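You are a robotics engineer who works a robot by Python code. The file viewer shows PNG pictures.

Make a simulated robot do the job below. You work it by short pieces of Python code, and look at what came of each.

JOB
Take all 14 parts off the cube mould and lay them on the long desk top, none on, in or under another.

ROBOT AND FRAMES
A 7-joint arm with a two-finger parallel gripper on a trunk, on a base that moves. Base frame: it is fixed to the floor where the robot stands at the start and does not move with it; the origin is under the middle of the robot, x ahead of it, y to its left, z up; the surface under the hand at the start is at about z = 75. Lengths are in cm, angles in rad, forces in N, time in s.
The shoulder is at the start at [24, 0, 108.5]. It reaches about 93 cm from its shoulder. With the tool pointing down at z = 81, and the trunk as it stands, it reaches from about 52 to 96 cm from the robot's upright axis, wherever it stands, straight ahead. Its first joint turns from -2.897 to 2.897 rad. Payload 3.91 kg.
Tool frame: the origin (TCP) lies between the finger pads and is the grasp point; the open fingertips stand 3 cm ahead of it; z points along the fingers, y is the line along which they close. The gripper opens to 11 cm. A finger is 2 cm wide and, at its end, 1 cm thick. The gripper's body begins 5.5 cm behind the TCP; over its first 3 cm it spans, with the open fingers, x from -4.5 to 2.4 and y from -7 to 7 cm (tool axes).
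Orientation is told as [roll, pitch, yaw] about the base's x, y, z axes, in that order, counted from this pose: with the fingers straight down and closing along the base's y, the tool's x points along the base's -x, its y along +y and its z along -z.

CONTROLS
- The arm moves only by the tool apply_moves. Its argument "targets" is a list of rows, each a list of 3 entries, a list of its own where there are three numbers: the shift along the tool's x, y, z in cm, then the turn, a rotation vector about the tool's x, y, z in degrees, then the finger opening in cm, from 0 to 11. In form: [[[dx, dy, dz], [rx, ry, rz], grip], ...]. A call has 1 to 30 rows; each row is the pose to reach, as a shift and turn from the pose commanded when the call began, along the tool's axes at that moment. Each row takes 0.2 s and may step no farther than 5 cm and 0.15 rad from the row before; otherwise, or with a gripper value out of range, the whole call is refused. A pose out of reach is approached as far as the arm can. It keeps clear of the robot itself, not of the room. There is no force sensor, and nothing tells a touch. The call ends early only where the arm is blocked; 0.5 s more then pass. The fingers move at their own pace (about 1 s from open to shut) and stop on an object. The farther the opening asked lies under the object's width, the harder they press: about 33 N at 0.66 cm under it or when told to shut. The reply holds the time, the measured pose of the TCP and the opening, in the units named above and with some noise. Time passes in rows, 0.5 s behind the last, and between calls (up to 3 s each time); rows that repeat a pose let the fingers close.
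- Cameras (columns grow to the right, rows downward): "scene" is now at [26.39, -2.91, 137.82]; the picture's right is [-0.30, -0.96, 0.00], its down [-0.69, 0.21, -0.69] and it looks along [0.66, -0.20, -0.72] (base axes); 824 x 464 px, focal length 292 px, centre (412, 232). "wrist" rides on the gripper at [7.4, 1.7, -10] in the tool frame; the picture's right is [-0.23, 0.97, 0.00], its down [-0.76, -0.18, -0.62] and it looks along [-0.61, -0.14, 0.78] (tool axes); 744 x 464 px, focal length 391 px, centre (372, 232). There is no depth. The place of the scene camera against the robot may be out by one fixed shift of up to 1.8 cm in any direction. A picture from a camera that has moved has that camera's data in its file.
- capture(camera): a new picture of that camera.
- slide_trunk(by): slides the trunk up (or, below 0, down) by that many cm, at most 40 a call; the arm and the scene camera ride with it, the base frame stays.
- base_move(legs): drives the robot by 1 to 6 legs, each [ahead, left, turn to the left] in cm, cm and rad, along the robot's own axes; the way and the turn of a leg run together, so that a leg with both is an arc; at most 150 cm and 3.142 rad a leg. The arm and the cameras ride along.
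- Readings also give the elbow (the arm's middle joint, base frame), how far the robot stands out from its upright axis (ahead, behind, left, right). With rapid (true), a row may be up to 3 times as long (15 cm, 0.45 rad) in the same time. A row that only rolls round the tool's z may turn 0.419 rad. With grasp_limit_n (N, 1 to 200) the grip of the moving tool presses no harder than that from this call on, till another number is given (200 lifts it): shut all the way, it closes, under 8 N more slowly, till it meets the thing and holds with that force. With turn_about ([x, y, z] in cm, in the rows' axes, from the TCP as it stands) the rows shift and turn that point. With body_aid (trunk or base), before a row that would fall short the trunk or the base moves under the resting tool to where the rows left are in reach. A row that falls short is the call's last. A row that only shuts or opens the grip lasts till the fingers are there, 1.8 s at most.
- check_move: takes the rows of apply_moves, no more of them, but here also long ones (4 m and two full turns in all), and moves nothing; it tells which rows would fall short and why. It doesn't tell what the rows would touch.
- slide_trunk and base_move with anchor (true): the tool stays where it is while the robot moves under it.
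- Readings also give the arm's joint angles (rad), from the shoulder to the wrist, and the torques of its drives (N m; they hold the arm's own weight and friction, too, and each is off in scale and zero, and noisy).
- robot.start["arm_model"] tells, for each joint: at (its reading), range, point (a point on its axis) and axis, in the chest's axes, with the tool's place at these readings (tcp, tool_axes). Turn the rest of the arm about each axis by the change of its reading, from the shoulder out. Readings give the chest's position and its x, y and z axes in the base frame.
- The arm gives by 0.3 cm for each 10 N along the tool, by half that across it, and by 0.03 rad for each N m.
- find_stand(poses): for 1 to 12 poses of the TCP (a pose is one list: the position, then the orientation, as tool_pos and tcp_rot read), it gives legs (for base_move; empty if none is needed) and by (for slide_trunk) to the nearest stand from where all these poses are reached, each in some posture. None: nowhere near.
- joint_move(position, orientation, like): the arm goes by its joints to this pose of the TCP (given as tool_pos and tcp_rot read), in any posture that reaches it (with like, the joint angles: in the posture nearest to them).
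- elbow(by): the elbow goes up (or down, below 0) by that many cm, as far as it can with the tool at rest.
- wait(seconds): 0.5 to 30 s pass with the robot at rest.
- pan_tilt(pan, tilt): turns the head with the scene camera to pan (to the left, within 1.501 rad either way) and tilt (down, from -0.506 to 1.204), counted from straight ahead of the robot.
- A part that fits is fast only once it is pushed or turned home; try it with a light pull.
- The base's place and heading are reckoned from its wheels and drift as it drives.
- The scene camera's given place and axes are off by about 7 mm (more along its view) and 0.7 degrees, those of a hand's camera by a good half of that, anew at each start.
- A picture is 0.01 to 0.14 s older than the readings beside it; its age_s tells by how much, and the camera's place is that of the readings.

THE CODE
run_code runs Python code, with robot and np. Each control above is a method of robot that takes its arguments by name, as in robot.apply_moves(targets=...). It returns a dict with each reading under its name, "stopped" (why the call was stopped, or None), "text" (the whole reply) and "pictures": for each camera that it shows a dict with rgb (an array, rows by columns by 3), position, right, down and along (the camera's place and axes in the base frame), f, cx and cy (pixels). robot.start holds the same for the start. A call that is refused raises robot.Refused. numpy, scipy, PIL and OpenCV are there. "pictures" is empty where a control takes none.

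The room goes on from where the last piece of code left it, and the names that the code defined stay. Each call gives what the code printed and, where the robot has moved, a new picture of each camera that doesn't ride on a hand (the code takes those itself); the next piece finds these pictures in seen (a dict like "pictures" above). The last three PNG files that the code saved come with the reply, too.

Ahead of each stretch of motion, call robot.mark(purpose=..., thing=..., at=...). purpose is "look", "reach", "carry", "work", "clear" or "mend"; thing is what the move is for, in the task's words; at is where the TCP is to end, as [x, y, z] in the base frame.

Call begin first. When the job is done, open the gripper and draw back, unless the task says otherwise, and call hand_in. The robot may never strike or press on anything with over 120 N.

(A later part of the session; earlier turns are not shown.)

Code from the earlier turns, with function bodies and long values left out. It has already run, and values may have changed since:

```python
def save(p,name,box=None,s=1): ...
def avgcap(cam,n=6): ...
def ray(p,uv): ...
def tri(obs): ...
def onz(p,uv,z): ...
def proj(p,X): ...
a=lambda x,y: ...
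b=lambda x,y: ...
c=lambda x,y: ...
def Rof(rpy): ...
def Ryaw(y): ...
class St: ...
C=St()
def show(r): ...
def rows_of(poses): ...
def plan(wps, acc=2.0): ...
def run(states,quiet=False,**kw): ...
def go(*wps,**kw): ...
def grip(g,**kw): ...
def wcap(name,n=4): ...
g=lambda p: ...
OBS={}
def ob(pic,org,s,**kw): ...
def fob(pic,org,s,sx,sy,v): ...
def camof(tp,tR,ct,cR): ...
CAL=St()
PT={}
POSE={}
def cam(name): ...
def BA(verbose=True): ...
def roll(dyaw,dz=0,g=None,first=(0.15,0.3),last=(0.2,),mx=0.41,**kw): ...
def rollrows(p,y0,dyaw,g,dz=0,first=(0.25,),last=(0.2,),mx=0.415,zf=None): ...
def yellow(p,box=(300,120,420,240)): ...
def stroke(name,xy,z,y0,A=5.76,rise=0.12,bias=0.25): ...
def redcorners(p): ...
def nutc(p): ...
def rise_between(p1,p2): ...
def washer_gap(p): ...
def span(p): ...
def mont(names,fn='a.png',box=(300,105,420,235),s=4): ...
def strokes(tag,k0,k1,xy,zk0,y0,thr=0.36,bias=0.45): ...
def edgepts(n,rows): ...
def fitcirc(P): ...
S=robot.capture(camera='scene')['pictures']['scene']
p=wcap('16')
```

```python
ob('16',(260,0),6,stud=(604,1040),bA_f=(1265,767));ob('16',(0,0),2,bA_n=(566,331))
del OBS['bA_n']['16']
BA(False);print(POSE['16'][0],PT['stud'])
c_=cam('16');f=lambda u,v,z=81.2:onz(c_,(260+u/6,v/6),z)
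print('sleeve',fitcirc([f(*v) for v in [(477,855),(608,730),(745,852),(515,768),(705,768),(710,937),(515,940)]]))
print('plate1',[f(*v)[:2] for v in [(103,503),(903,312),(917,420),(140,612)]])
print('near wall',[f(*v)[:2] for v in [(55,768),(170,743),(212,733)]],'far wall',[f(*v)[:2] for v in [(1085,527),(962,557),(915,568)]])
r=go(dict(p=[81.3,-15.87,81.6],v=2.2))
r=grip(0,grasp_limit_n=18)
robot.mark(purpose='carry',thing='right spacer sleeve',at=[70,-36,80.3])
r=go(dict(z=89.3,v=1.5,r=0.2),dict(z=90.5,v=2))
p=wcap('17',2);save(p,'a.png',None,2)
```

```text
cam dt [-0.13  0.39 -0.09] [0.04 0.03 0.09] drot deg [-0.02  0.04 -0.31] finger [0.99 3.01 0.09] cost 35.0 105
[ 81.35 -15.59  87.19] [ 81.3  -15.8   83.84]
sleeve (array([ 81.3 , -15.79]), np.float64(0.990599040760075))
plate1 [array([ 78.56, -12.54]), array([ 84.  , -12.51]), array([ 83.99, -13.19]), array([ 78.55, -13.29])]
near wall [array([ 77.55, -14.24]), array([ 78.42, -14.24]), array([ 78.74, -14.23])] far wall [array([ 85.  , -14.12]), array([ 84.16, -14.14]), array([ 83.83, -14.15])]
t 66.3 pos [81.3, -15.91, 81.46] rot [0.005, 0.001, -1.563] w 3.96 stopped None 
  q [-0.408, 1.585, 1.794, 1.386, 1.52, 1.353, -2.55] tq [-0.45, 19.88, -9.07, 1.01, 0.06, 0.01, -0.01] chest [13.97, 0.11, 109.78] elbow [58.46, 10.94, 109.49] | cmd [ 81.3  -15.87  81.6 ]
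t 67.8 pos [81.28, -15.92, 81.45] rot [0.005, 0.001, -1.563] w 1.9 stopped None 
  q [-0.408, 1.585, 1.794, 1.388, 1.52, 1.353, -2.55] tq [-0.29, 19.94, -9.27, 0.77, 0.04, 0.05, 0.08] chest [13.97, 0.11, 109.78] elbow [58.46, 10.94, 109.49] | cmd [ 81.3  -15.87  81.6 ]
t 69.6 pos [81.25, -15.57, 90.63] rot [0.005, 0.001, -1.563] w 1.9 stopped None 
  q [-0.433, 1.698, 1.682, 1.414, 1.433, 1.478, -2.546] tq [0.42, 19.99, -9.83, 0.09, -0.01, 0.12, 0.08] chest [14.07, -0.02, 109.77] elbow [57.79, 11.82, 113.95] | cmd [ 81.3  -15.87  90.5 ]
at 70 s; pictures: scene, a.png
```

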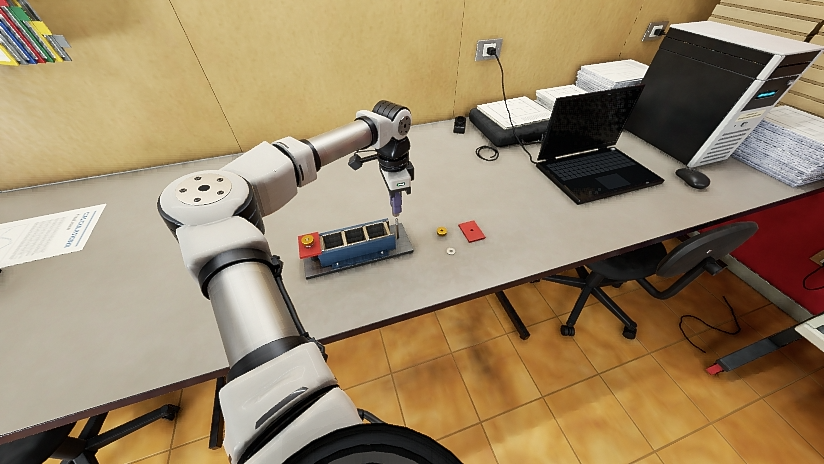

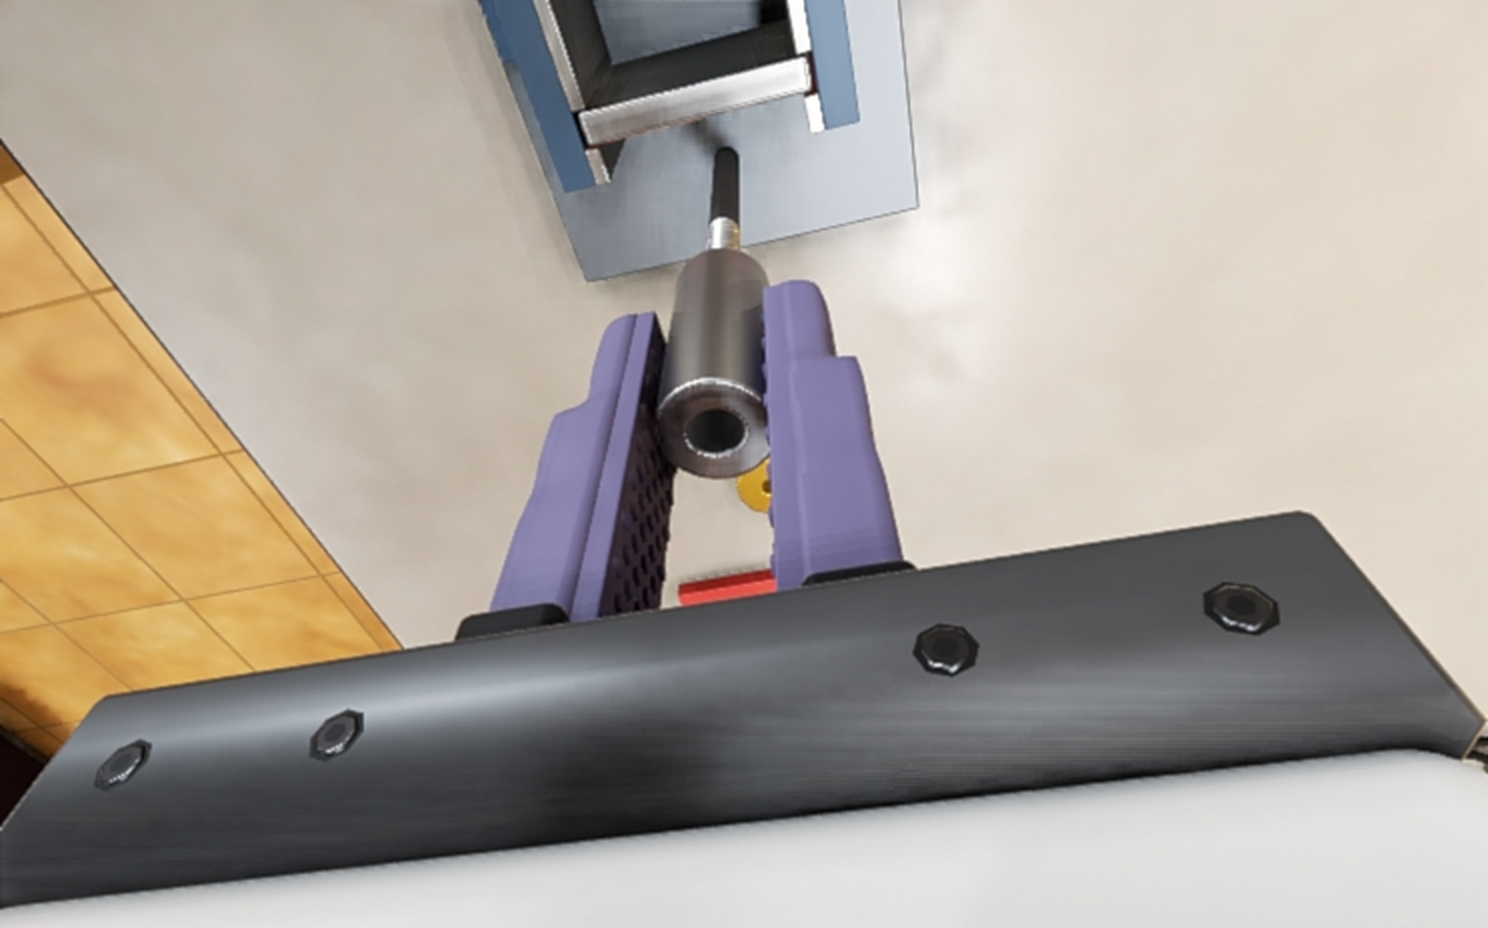

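```python
print('nutB',onz(cam('0'),b(985,943),83.8))
import inspect
YR=[0.14]
src=inspect.getsource(plan) if False else None
def plan(wps,acc=2.0):
    S=[np.r_[C.p,C.e,C.g]];V=[];RR=[0]
    for w in wps:
        s=S[-1].copy()
        if 'p' in w: s[:3]=w['p']
        if 'z' in w: s[2]=w['z']
        if 'yaw' in w: s[3:6]=[0,0,w['yaw']]
        if 'e' in w: s[3:6]=w['e']
        if 'g' in w: s[6]=w['g']
        S.append(s);V.append(w.get('v',4.3));RR.append(w.get('r',2.0))
    S=np.array(S)
    met=lambda d:max(np.linalg.norm(d[:3]),np.linalg.norm(d[3:6])*4.3/YR[0],1e-6)
    L=[met(S[i+1]-S[i]) for i in range(len(V))]
    D=[S[0]];DV=[V[0]]
    def line(a,b,v):
        n=max(1,int(met(b-a)/0.05))
        for k in range(1,n+1): D.append(a+(b-a)*k/n);DV.append(v)
    cur=S[0]
    for i in range(1,len(S)):
        if i<len(S)-1 and RR[i]>0:
            a=S[i]+(S[i-1]-S[i])*min(RR[i]/L[i-1],0.5);b=S[i]+(S[i+1]-S[i])*min(RR[i]/L[i],0.5)
            line(cur,a,V[i-1]);n=max(2,int((met(S[i]-a)+met(b-S[i]))/0.05))
            for k in range(1,n+1):
                t=k/n;D.append((1-t)**2*a+2*t*(1-t)*S[i]+t*t*b);DV.append(V[i-1]+(V[i]-V[i-1])*t)
            cur=b
        else: line(cur,S[i],V[i-1]);cur=S[i]
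    D=np.array(D);ds=np.array([met(D[i+1]-D[i]) for i in range(len(D)-1)]);v=np.array(DV,float);v[0]=min(v[0],0.5);v[-1]=min(v[-1],0.3)
    for i in range(1,len(v)): v[i]=min(v[i],np.sqrt(v[i-1]**2+2*acc*ds[i-1]))
    for i in range(len(v)-2,-1,-1): v[i]=min(v[i],np.sqrt(v[i+1]**2+2*acc*ds[i]))
    T=np.r_[0,np.cumsum(2*ds/(v[1:]+v[:-1]))];n=max(1,int(np.ceil(T[-1])))
    ts=np.linspace(0,T[-1],n+1)[1:]
    return np.array([np.interp(ts,T,D[:,j]) for j in range(7)]).T
def gofast(*wps,yr=0.33,**kw):
    YR[0]=yr
    try:
        st=plan(list(wps));YR[0]=0.14
        return run(st,**kw)
    except robot.Refused as e:
        print('refused:',e);YR[0]=0.14
        return go(*wps,**kw)
r=gofast(dict(p=[77,-23,90.5],yaw=4.3,r=4),dict(p=[68,-36,85.5],yaw=3.4,r=3),dict(z=81.3,v=3,r=0.4),dict(z=80.18,v=0.5))
robot.mark(purpose='clear',thing='right spacer sleeve',at=[68,-36,85])
grip(3.6,quiet=True)
robot.mark(purpose='reach',thing='left thumb nut of the cube mould',at=[81,7.3,85.5])
r=gofast(dict(z=85.5,v=3,r=0.5),dict(z=91,r=5),dict(p=[78.5,3.5,93],yaw=0.0,g=5.0))
print([l for l in r['text'].split('\n') if 'allow' in l])
p=wcap('18');save(p,'a.png',None,2)
```

```text
nutB [81.09  7.52 83.8 ]
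refused: row 2 steps farther than a row can; nothing moved
t 72.9 pos [68.01, -35.89, 80.17] rot [0.005, 0.001, -2.881] w 1.9 stopped None 
  q [-0.059, 1.545, 1.778, 1.501, 1.583, 1.356, -1.705] tq [0.16, 18.98, -9.84, 1.12, 0.01, 0.0, 0.03] chest [14.06, -0.01, 109.78] elbow [59.94, -1.05, 107.99] | cmd [ 68.   -36.    80.18]
refused: row 4 steps farther than a row can; nothing moved
t 80.3 pos [78.56, 3.64, 92.81] rot [-0.007, -0.002, 0.0] w 4.95 stopped None 
  q [-0.88, 1.635, 1.538, 1.621, 1.503, 1.597, 2.4] tq [-0.44, 17.91, -9.92, 1.28, -0.05, 0.11, 0.13] chest [14.09, 0.02, 109.63] elbow [49.58, 25.39, 112.02] | cmd [78.5  3.5 93. ]
["joints allow a turn about the tool's z of: [0.524, -5.411]"]
at 80 s; pictures: scene, a.png
```

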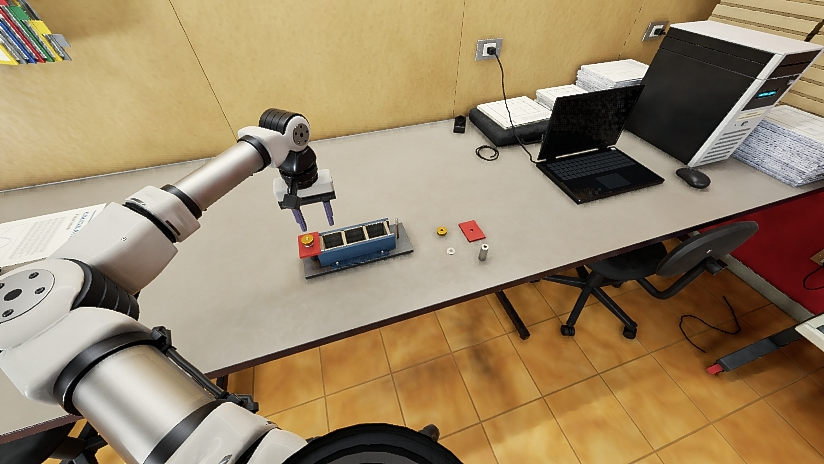

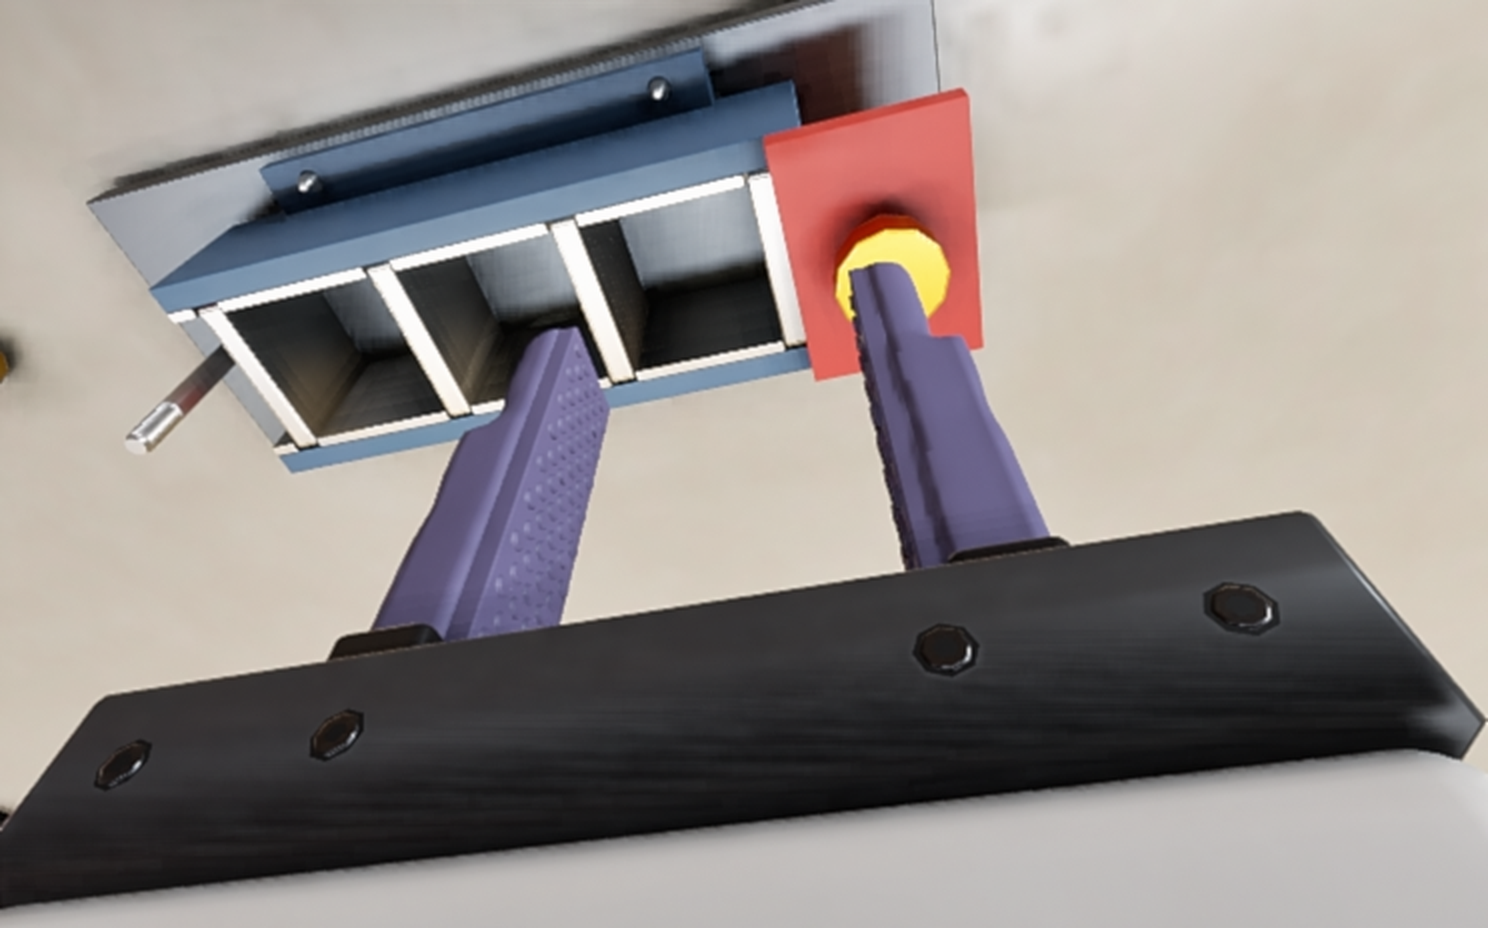

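```python
save(p,'a.png',(330,0,510,210),7);save(p,'b.png',(30,60,330,250),5)
```

```text
at 80 s; pictures: a.png, b.png
```

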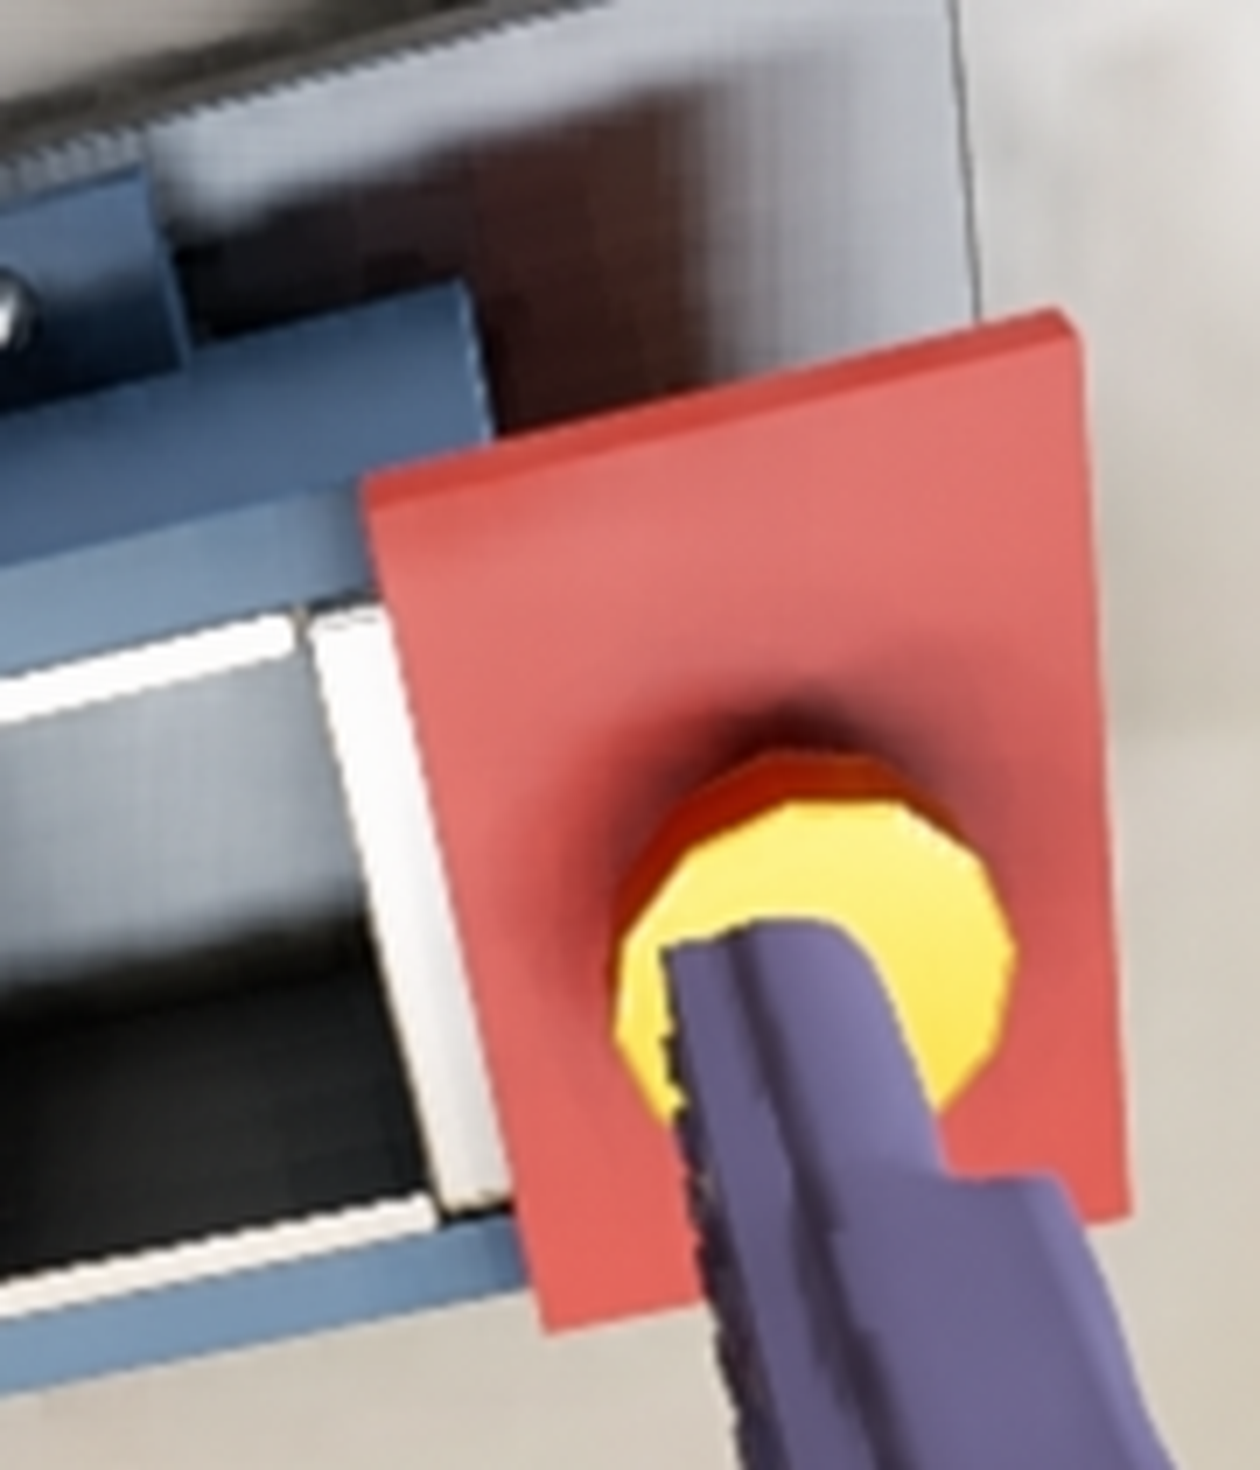

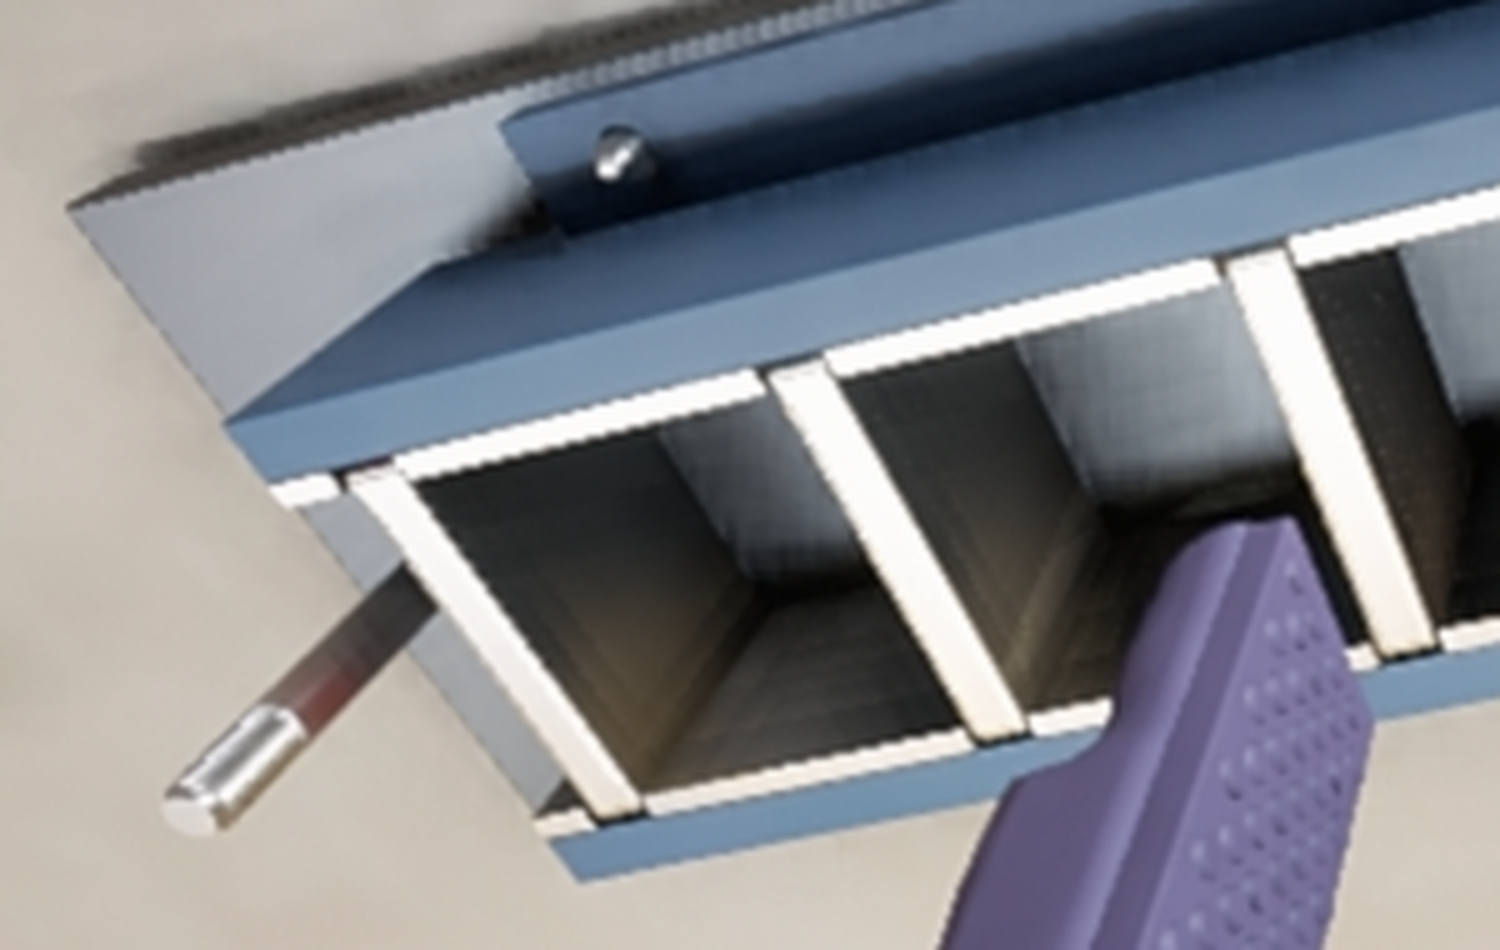

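```python
ob('18',(330,0),7,cB_no=(1081,343),cB_ni=(365,517),cB_fo=(1132,1216),cB_fi=(543,1336))
ob('0',(530,60),8,cB_no=(1212,527),cB_ni=(705,622),cB_fo=(1068,1075))
ob('18',(30,60),5,stud=(190,816),bA_n=(66,207),footA=(498,126),wn_A=(221,427),wf_A=(580,884),p1_nA=(345,477),p1_nB=(394,463),p1_fA=(598,821),p1_fB=(642,810),p2_nA=(767,372),p2_nB=(823,358),p2_fA=(978,741),p2_fB=(1028,731))
ob('16',(260,0),6,wn_A=(55,768),wf_A=(1085,527),p1_nB=(103,503),p1_fB=(903,312),p1_fA=(917,420),p1_nA=(140,612))
BA();print(POSE['18'][0])
c_=cam('18')
V=[onz(c_,(330+u/7,v/7),83.8) for u,v in [(612,1030),(622,940),(690,853),(792,800),(898,800),(980,857),(1018,950),(998,1050)]]
cc,rr=fitcirc(V);print(cc,rr,[round(np.degrees(np.arctan2(v[1]-cc[1],v[0]-cc[0]))%30,1) for v in V])
print('p3',[onz(c_,(30+u/5,60+v/5),81.2)[:2] for u,v in [(1226,260),(1288,245),(1381,658),(1436,647)]])
print('p4',[onz(c_,(330+u/7,v/7),81.2)[:2] for u,v in [(307,617),(441,1215)]])
```

```text
cam dt [-0.13  0.39 -0.09] [0.04 0.03 0.09] drot deg [-0.02  0.03 -0.24] finger [0.98 3.   0.09] cost 42.4 128
cA_no [ 77.65 -18.43  82.02] [0.02 0.03 0.1 ] [0.1, 0.2, 0.7, 0.2, 0.2, 0.4]
cA_ni [ 77.59 -13.25  82.03] [0.02 0.02 0.09] [0.3, 0.4, 0.3, 0.6, 0.6, 0.1]
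cA_fo [ 85.02 -18.33  82.05] [0.04 0.04 0.11] [0.1, 0.2, 0.3, 0.1, 0.1, 0.1]
bA_n [ 75.77 -18.68  76.25] [0.03 0.04 0.11] [0.1, 0.5, 0.7, 0.1, 0.6, 0.3]
footA [ 75.94 -11.73  76.88] [0.03 0.03 0.1 ] [0.4, 0.5, 0.9, 0.9, 1.0]
wallbotA [ 77.55 -14.18  76.49] [0.04 0.03 0.14] [0.2, 0.1, 0.1]
p2_nA [78.5  -7.48 81.17] [0.04 0.03 0.11] [0.4, 0.4, 0.3]
p2_nB [78.49 -6.75 81.16] [0.04 0.03 0.11] [0.4, 0.1, 0.3]
p2_fA [83.97 -7.42 81.22] [0.05 0.04 0.11] [0.5, 0.3, 0.1]
p2_fB [83.95 -6.69 81.2 ] [0.05 0.04 0.12] [0.6, 0.4, 0.1]
cA_fi [ 84.95 -13.17  82.06] [0.03 0.03 0.1 ] [0.3, 0.3, 0.2, 0.2, 0.2, 0.2, 0.2]
bA_f [ 86.94 -18.62  76.11] [0.04 0.04 0.12] [0.3, 0.3, 0.2, 0.3, 0.4]
stud [ 81.31 -15.8   83.85] [0.02 0.03 0.1 ] [0.7, 0.2, 0.3, 0.1, 0.1, 0.6, 0.1, 0.1]
cB_no [77.4  10.   82.04] [0.07 0.07 0.17] [0.0, 0.0]
cB_ni [77.45  4.81 81.98] [0.06 0.04 0.15] [0.3, 0.6]
cB_fo [84.68 10.09 82.05] [0.12 0.07 0.18] [0.1, 0.2]
wn_A [ 77.61 -14.18  81.34] [0.03 0.04 0.11] [0.2, 0.2]
wf_A [ 85.   -14.11  81.26] [0.04 0.05 0.13] [0.1, 0.0]
p1_nA [ 78.57 -13.28  81.2 ] [0.03 0.04 0.11] [0.5, 0.3]
p1_nB [ 78.56 -12.55  81.17] [0.03 0.04 0.11] [0.3, 0.2]
p1_fA [ 83.99 -13.16  81.31] [0.03 0.04 0.12] [0.0, 0.0]
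p1_fB [ 84.01 -12.51  81.24] [0.03 0.04 0.12] [0.2, 0.1]
[78.52  3.65 92.81]
[81.05  7.47] 1.5267700760735134 [np.float64(29.0), np.float64(1.4), np.float64(0.5), np.float64(29.8), np.float64(1.2), np.float64(1.7), np.float64(0.1), np.float64(29.0)]
p3 [array([78.4 , -1.62]), array([78.39, -0.87]), array([83.91, -1.65]), array([83.9 , -0.89])]
p4 [array([78.33,  4.17]), array([83.83,  4.17])]
at 80 s; pictures: none, as the robot has not moved
```

```python
r=go(dict(p=[81.03,7.38,88.5],yaw=-0.257,r=1.5),dict(z=85.68,v=1.6))
p=wcap('19');save(p,'a.png',(260,60,500,280),6)
c0=camof(np.zeros(3),np.eye(3),CAL.t,CAL.R)
print(yellow(p),proj(c0,[0,0,r['tool_pos'][2]-83.8]),onz(cam('19'),yellow(p)[0],83.8))
```

```text
t 81.7 pos [81.06, 7.39, 85.69] rot [-0.002, 0.001, -0.254] w 4.97 stopped None 
  q [-0.873, 1.545, 1.63, 1.489, 1.59, 1.511, 2.777] tq [-0.35, 18.51, -9.4, 1.92, 0.07, -0.01, 0.03] chest [14.09, 0.02, 109.63] elbow [50.28, 25.1, 108.46] | cmd [81.03  7.38 85.68]
(array([360.21, 186.02]), 4639.5) [360.15 188.3 ] [80.97  7.43 83.8 ]
at 82 s; pictures: scene, a.png
```

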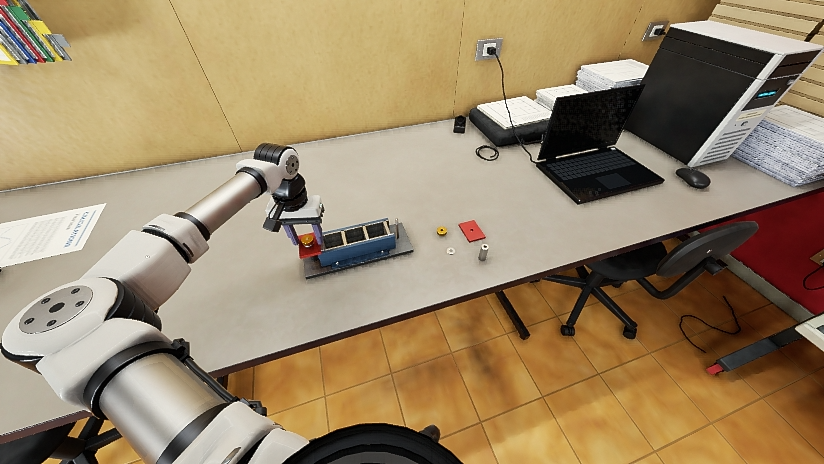

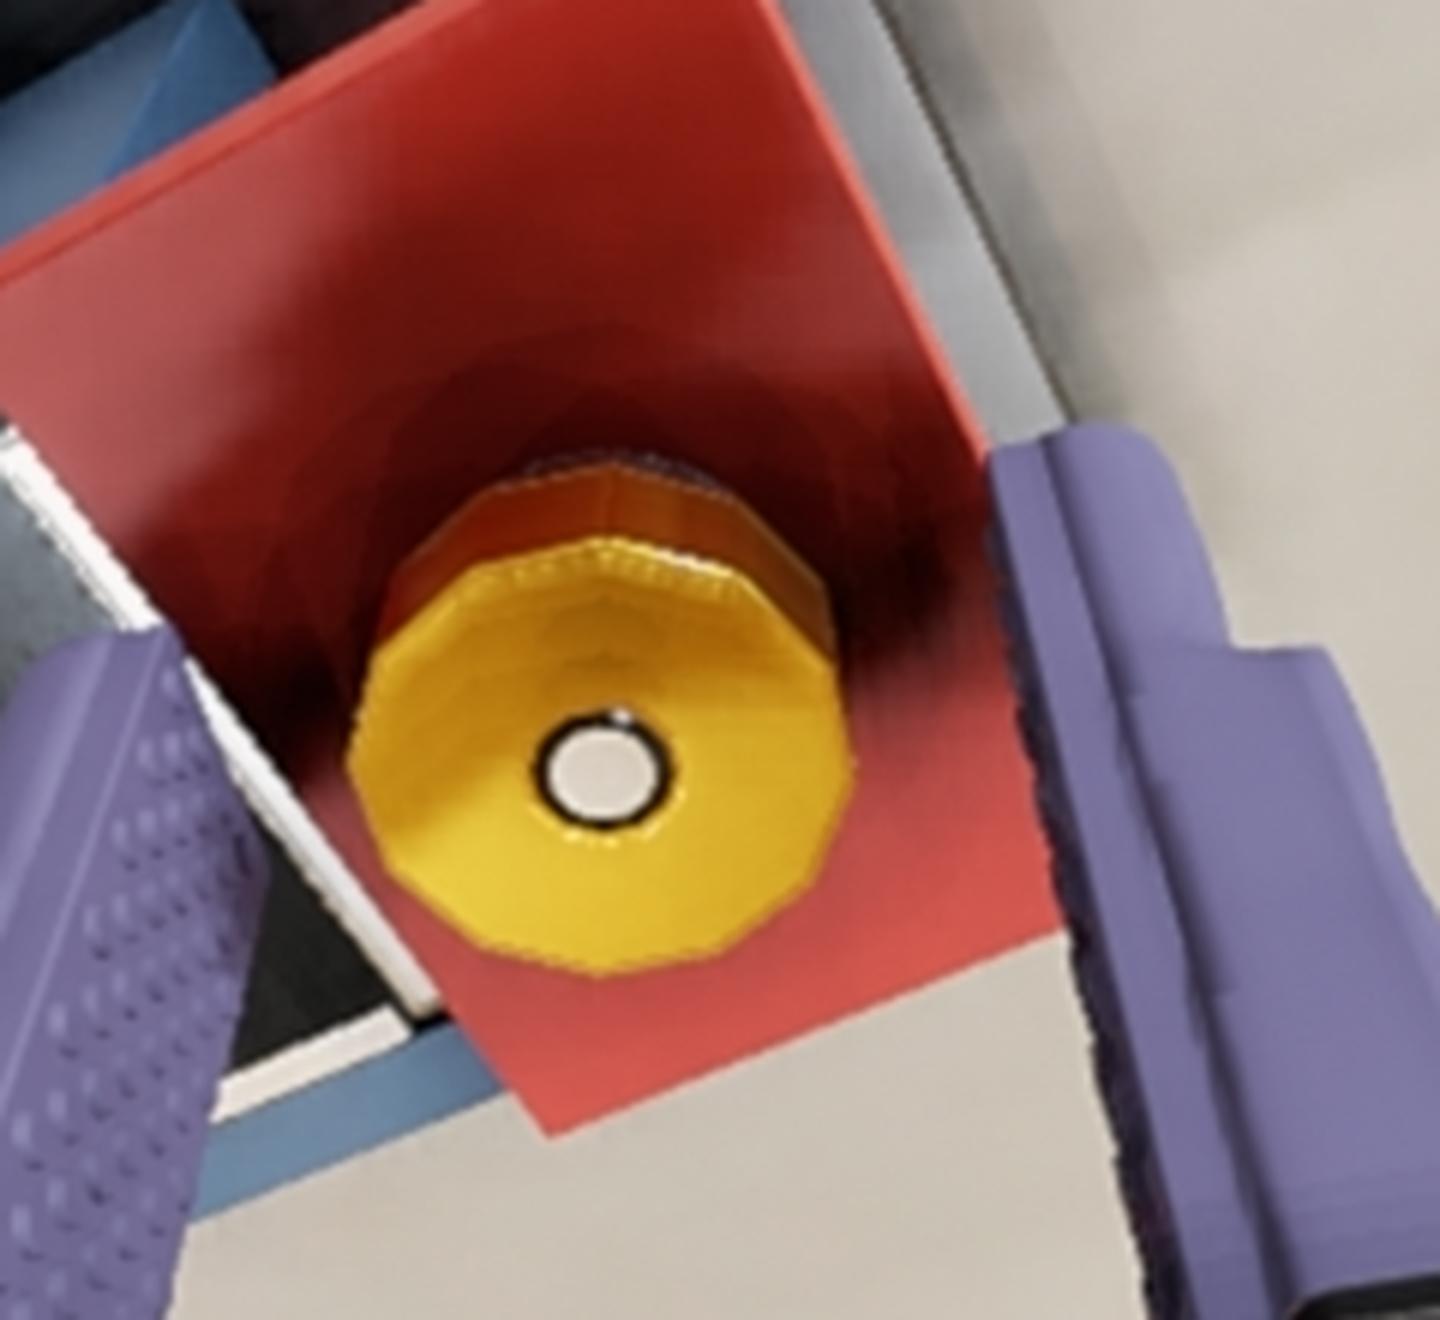

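```python
ob('19',(260,60),6,studB=(602,773),cB_fi=(550,1140));ob('0',(530,60),8,studB=(985,943))
robot.mark(purpose='work',thing='left thumb nut: unscrew it',at=[81.05,7.42,86.2])
st=[np.r_[C.p,C.e,0]]+rollrows(C.p.copy(),C.e[2],5.66,0,dz=0.125,first=(0.08,0.15,0.25))
r=run(np.array(st),grasp_limit_n=200)
p=wcap('B1b',2)
k=strokes('B',2,4,[81.03,7.40],85.74,-0.357,bias=0.35,thr=0.15)
```

```text
t 86.2 pos [81.08, 7.4, 85.77] rot [0.0, 0.0, -0.88] w 2.83 stopped None 
  q [-0.874, 1.415, 1.503, 1.492, 1.731, 1.625, -2.871] tq [-0.21, 18.71, -9.61, 2.38, 0.03, 0.16, 0.11] chest [14.0, 0.03, 110.24] elbow [49.36, 24.81, 104.61] | cmd [81.03  7.38 85.81]
B2 t 94.2 open at [81.09, 7.47, 85.6] nut px [360.55 190.26] | end [80.94, 7.35, 85.68] cmd z 86.22 w 2.85 nut px [360.05 190.25] q [-0.88, 1.435, 1.513, 1.497, 1.71, 1.616, -2.876] tq [-1.18, 23.64, -13.48, 1.79, 0.72, 0.05, 0.06]
   lag 0.54 chest [14.18, 0.01, 109.7]
B3 t 102.3 open at [80.94, 7.35, 85.68] nut px [359.07 191.59] | end [81.0, 7.46, 85.82] cmd z 86.34 w 2.83 nut px [359.92 190.89] q [-0.878, 1.436, 1.518, 1.497, 1.709, 1.613, -2.873] tq [0.12, 24.74, -14.37, 2.54, 0.34, -0.08, 0.05]
   lag 0.52 chest [14.1, -0.07, 110.02]
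at 102 s; pictures: scene, a.png
```

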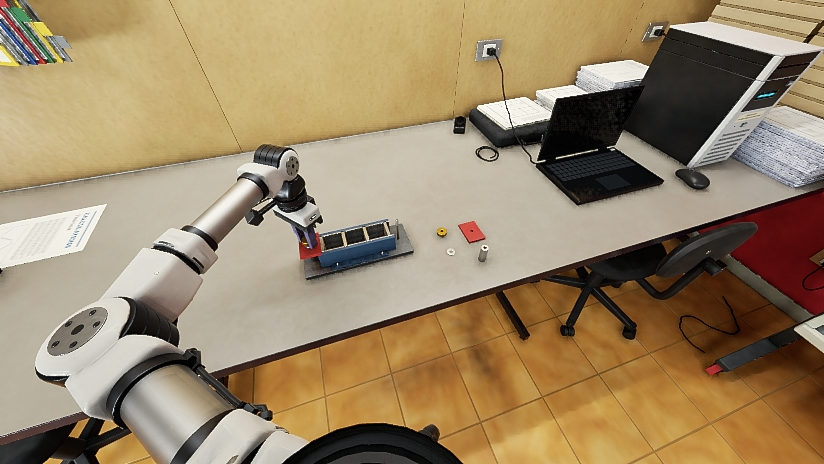

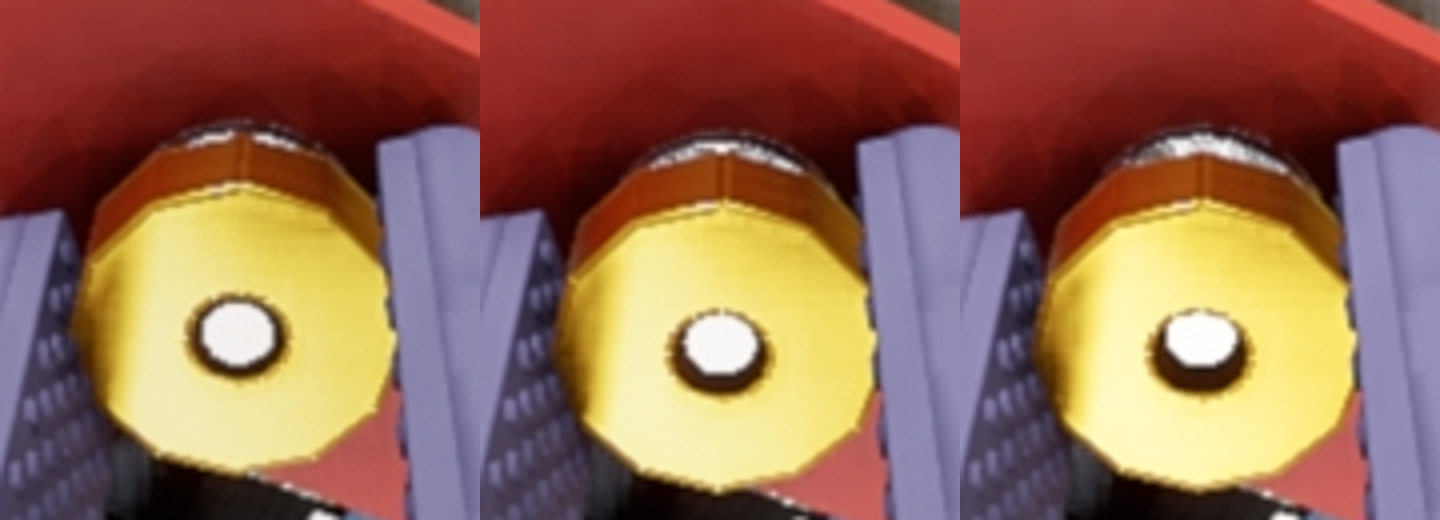

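```python
k=strokes('B',4,7,[81.03,7.42],86.08,-0.357,bias=0.4,thr=0.36)
```

```text
B4 t 110.3 open at [81.12, 7.46, 85.9] nut px [356.21 189.5 ] | end [80.96, 7.37, 86.09] cmd z 86.61 w 2.81 nut px [359.48 188.14] q [-0.878, 1.436, 1.518, 1.496, 1.707, 1.611, -2.875] tq [-0.77, 24.71, -14.9, 1.46, 0.83, -0.08, 0.0]
   lag 0.52 chest [14.12, 0.05, 110.07]
B5 t 118.5 open at [80.92, 7.54, 86.03] nut px [359.35 191.96] | end [80.97, 7.4, 86.65] cmd z 86.73 w 2.85 nut px [360.48 189.68] q [-0.88, 1.457, 1.515, 1.497, 1.688, 1.616, -2.876] tq [-0.15, 19.55, -9.88, 2.13, 0.06, 0.04, 0.02]
   lag 0.08 chest [13.97, -0.0, 109.71]
CHECK
at 119 s; pictures: scene, a.png
```

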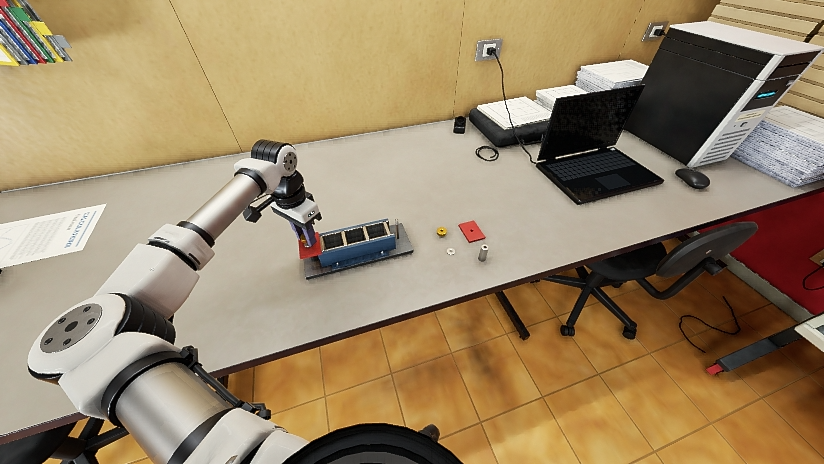

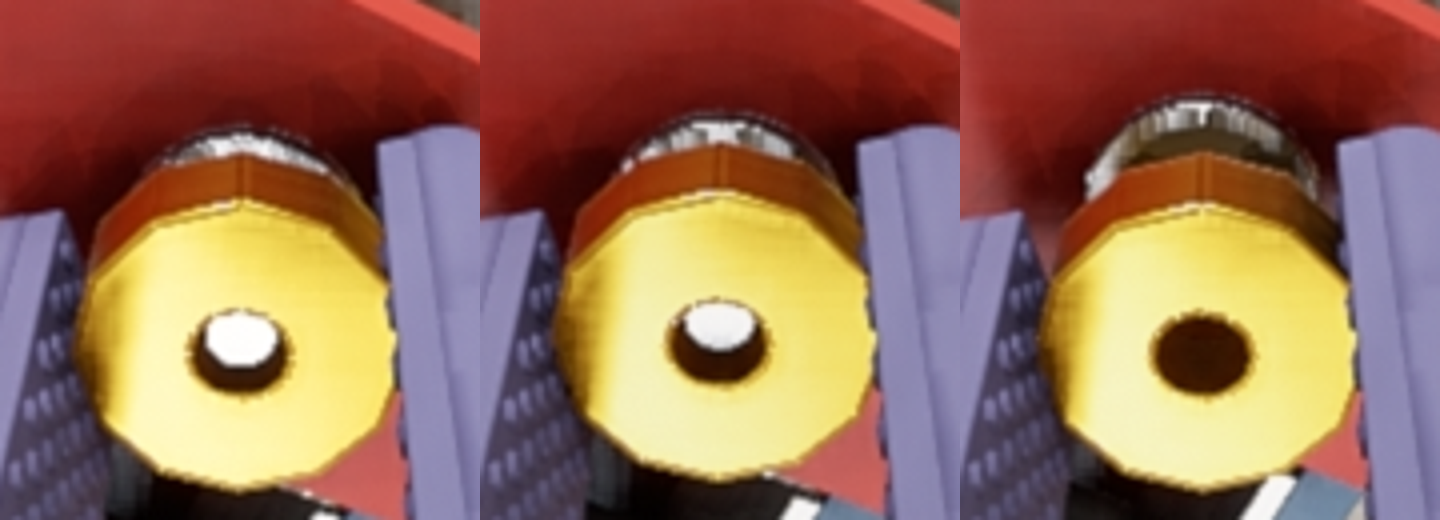

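```python
robot.mark(purpose='carry',thing='left thumb nut',at=[80,20,78.1])
r=go(dict(z=88.6,v=2.5,r=0.8),dict(p=[80.6,13,88.8],yaw=5.1,r=3),dict(p=[80,20,83.5],yaw=4.8,r=3),dict(z=79.2,yaw=4.725,v=3,r=0.4),dict(z=78.1,v=0.5))
pa=wcap('20',2)
robot.mark(purpose='clear',thing='left thumb nut',at=[80,20,82])
grip(4.0,quiet=True)
pb=wcap('21',2);mont(['20','21'],'b.png')
robot.mark(purpose='reach',thing='left washer',at=[81.03,7.42,85.1])
r=go(dict(z=87.5,v=3.5,r=5),dict(p=[81.03,7.42,88.5],r=1),dict(z=86.6,v=1.5))
p=wcap('22');save(p,'a.png',(240,40,500,260),5)
```

```text
t 120.7 pos [79.94, 20.09, 77.98] rot [0.002, 0.004, -1.554] w 2.85 stopped None 
  q [-1.035, 1.381, 1.632, 1.356, 1.749, 1.473, -1.922] tq [-0.02, 19.34, -8.47, 2.78, 0.09, 0.13, 0.0] chest [13.97, -0.01, 109.72] elbow [45.06, 28.73, 102.57] | cmd [80.  20.  78.1]
t 123.5 pos [80.91, 7.43, 86.59] rot [0.0, -0.002, -1.555] w 4.04 stopped None 
  q [-0.88, 1.484, 1.543, 1.499, 1.658, 1.592, -2.203] tq [0.45, 18.45, -9.39, 1.8, 0.0, -0.01, 0.12] chest [14.03, 0.02, 109.63] elbow [49.71, 25.49, 106.66] | cmd [81.03  7.42 86.6 ]
at 123 s; pictures: scene, b.png, a.png
```

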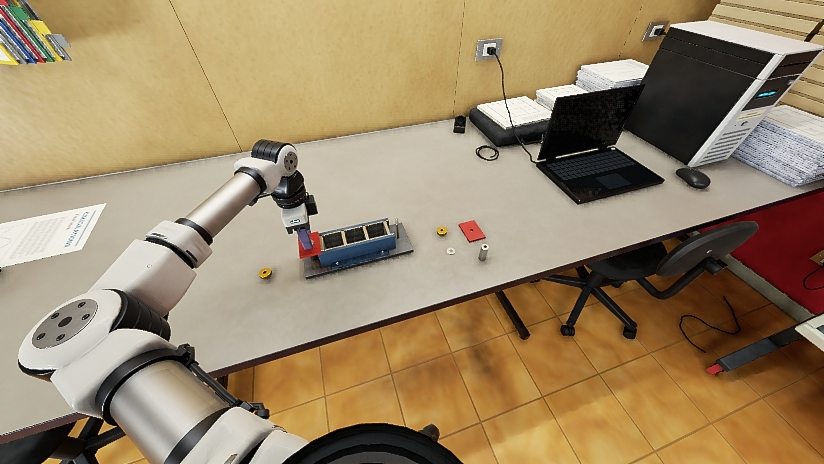

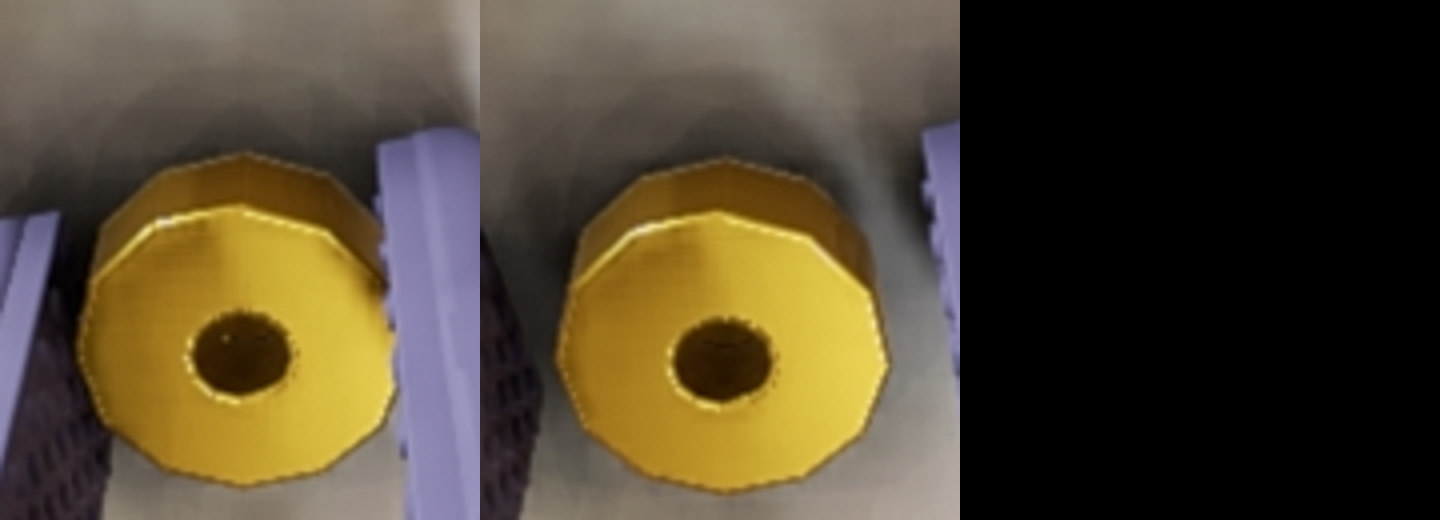

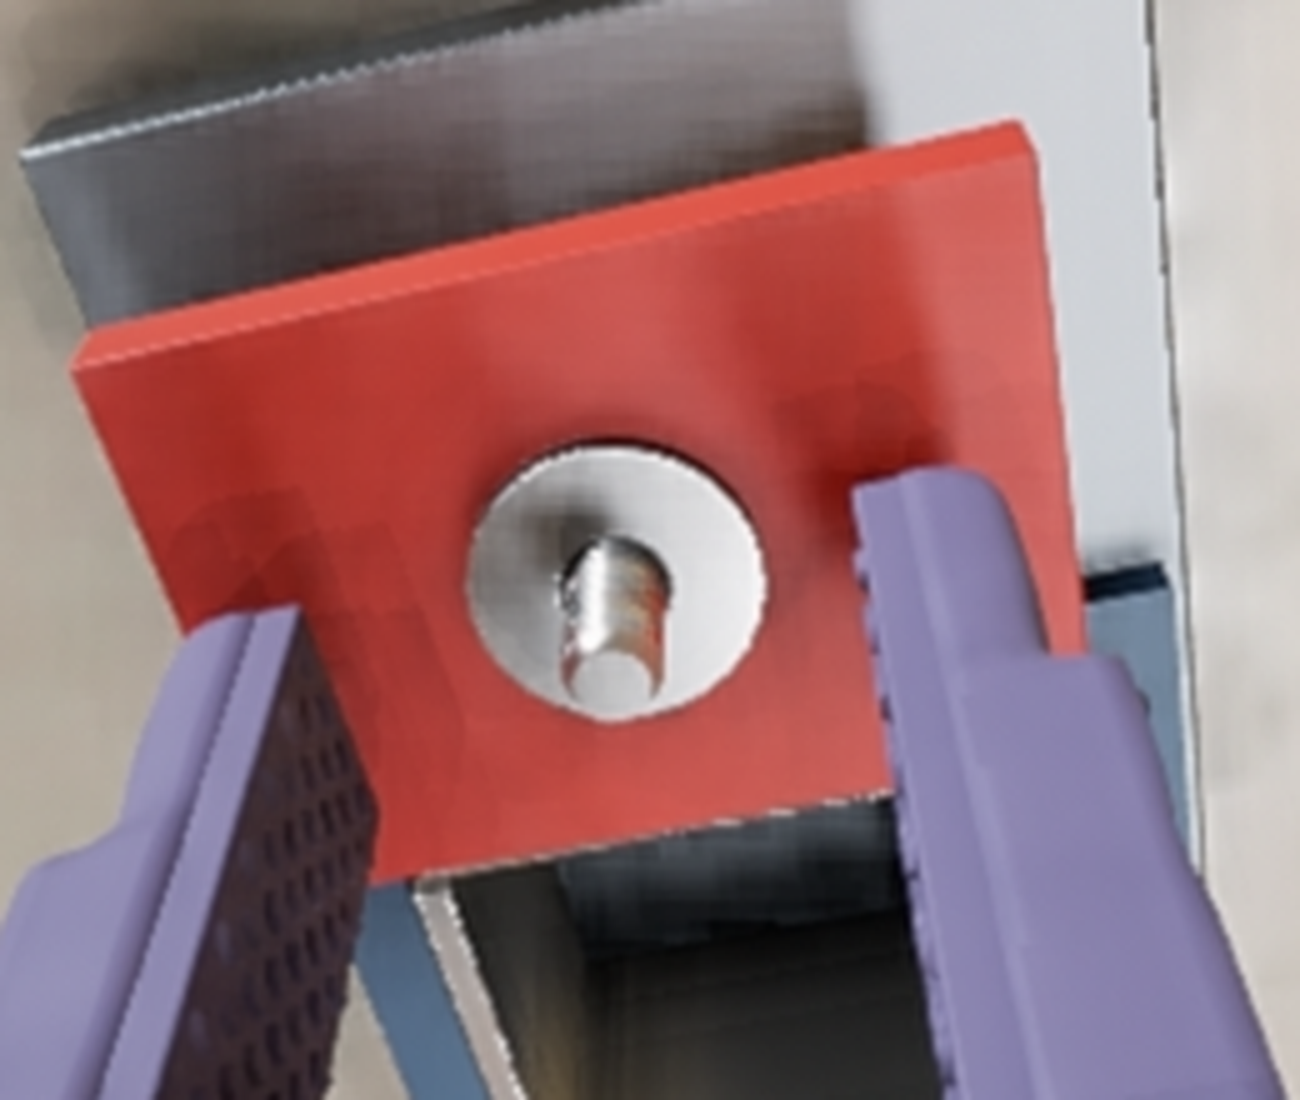

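```python
ob('22',(240,40),5,cB_no=(72,368),cB_fo=(1036,155),studB=(612,684),bB_n=(20,158));ob('0',(530,60),8,bB_n=(970,172))
BA(False);print(POSE['22'][0],PT['studB'],PT['cB_no'],PT['cB_fo'],PT['bB_n'])
C.g=3.3
r=go(dict(p=[81.08,7.42,85.4],v=1.0,r=0.1),dict(z=84.9,v=0.3))
p=wcap('23',2);save(p,'a.png',(280,100,440,240),7)
r=grip(0,grasp_limit_n=14)
p=wcap('24',2);save(p,'b.png',(280,100,440,240),7)
```

```text
cam dt [-0.12  0.38 -0.09] [0.04 0.03 0.09] drot deg [-0.06  0.01 -0.27] finger [0.98 3.01 0.09] cost 45.8 137
[80.92  7.41 86.57] [81.    7.44 83.96] [77.34  9.97 82.19] [84.64 10.04 82.18] [75.4  10.18 76.31]
t 124.2 pos [81.14, 7.45, 85.21] rot [-0.001, -0.002, -1.557] w 3.32 stopped None 
  q [-0.878, 1.466, 1.559, 1.487, 1.674, 1.573, -2.194] tq [0.36, 16.25, -6.75, 2.16, 0.14, -0.05, 0.03] chest [13.85, -0.03, 109.6] elbow [49.59, 25.41, 105.95] | cmd [81.08  7.42 84.9 ]
t 125.2 pos [81.13, 7.46, 85.21] rot [-0.001, 0.0, -1.557] w 2.25 stopped None 
  q [-0.878, 1.468, 1.559, 1.487, 1.674, 1.574, -2.196] tq [0.05, 16.24, -7.02, 1.95, 0.1, -0.12, 0.06] chest [13.87, -0.02, 109.59] elbow [49.59, 25.41, 105.95] | cmd [81.08  7.42 84.9 ]
at 125 s; pictures: scene, a.png, b.png
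```

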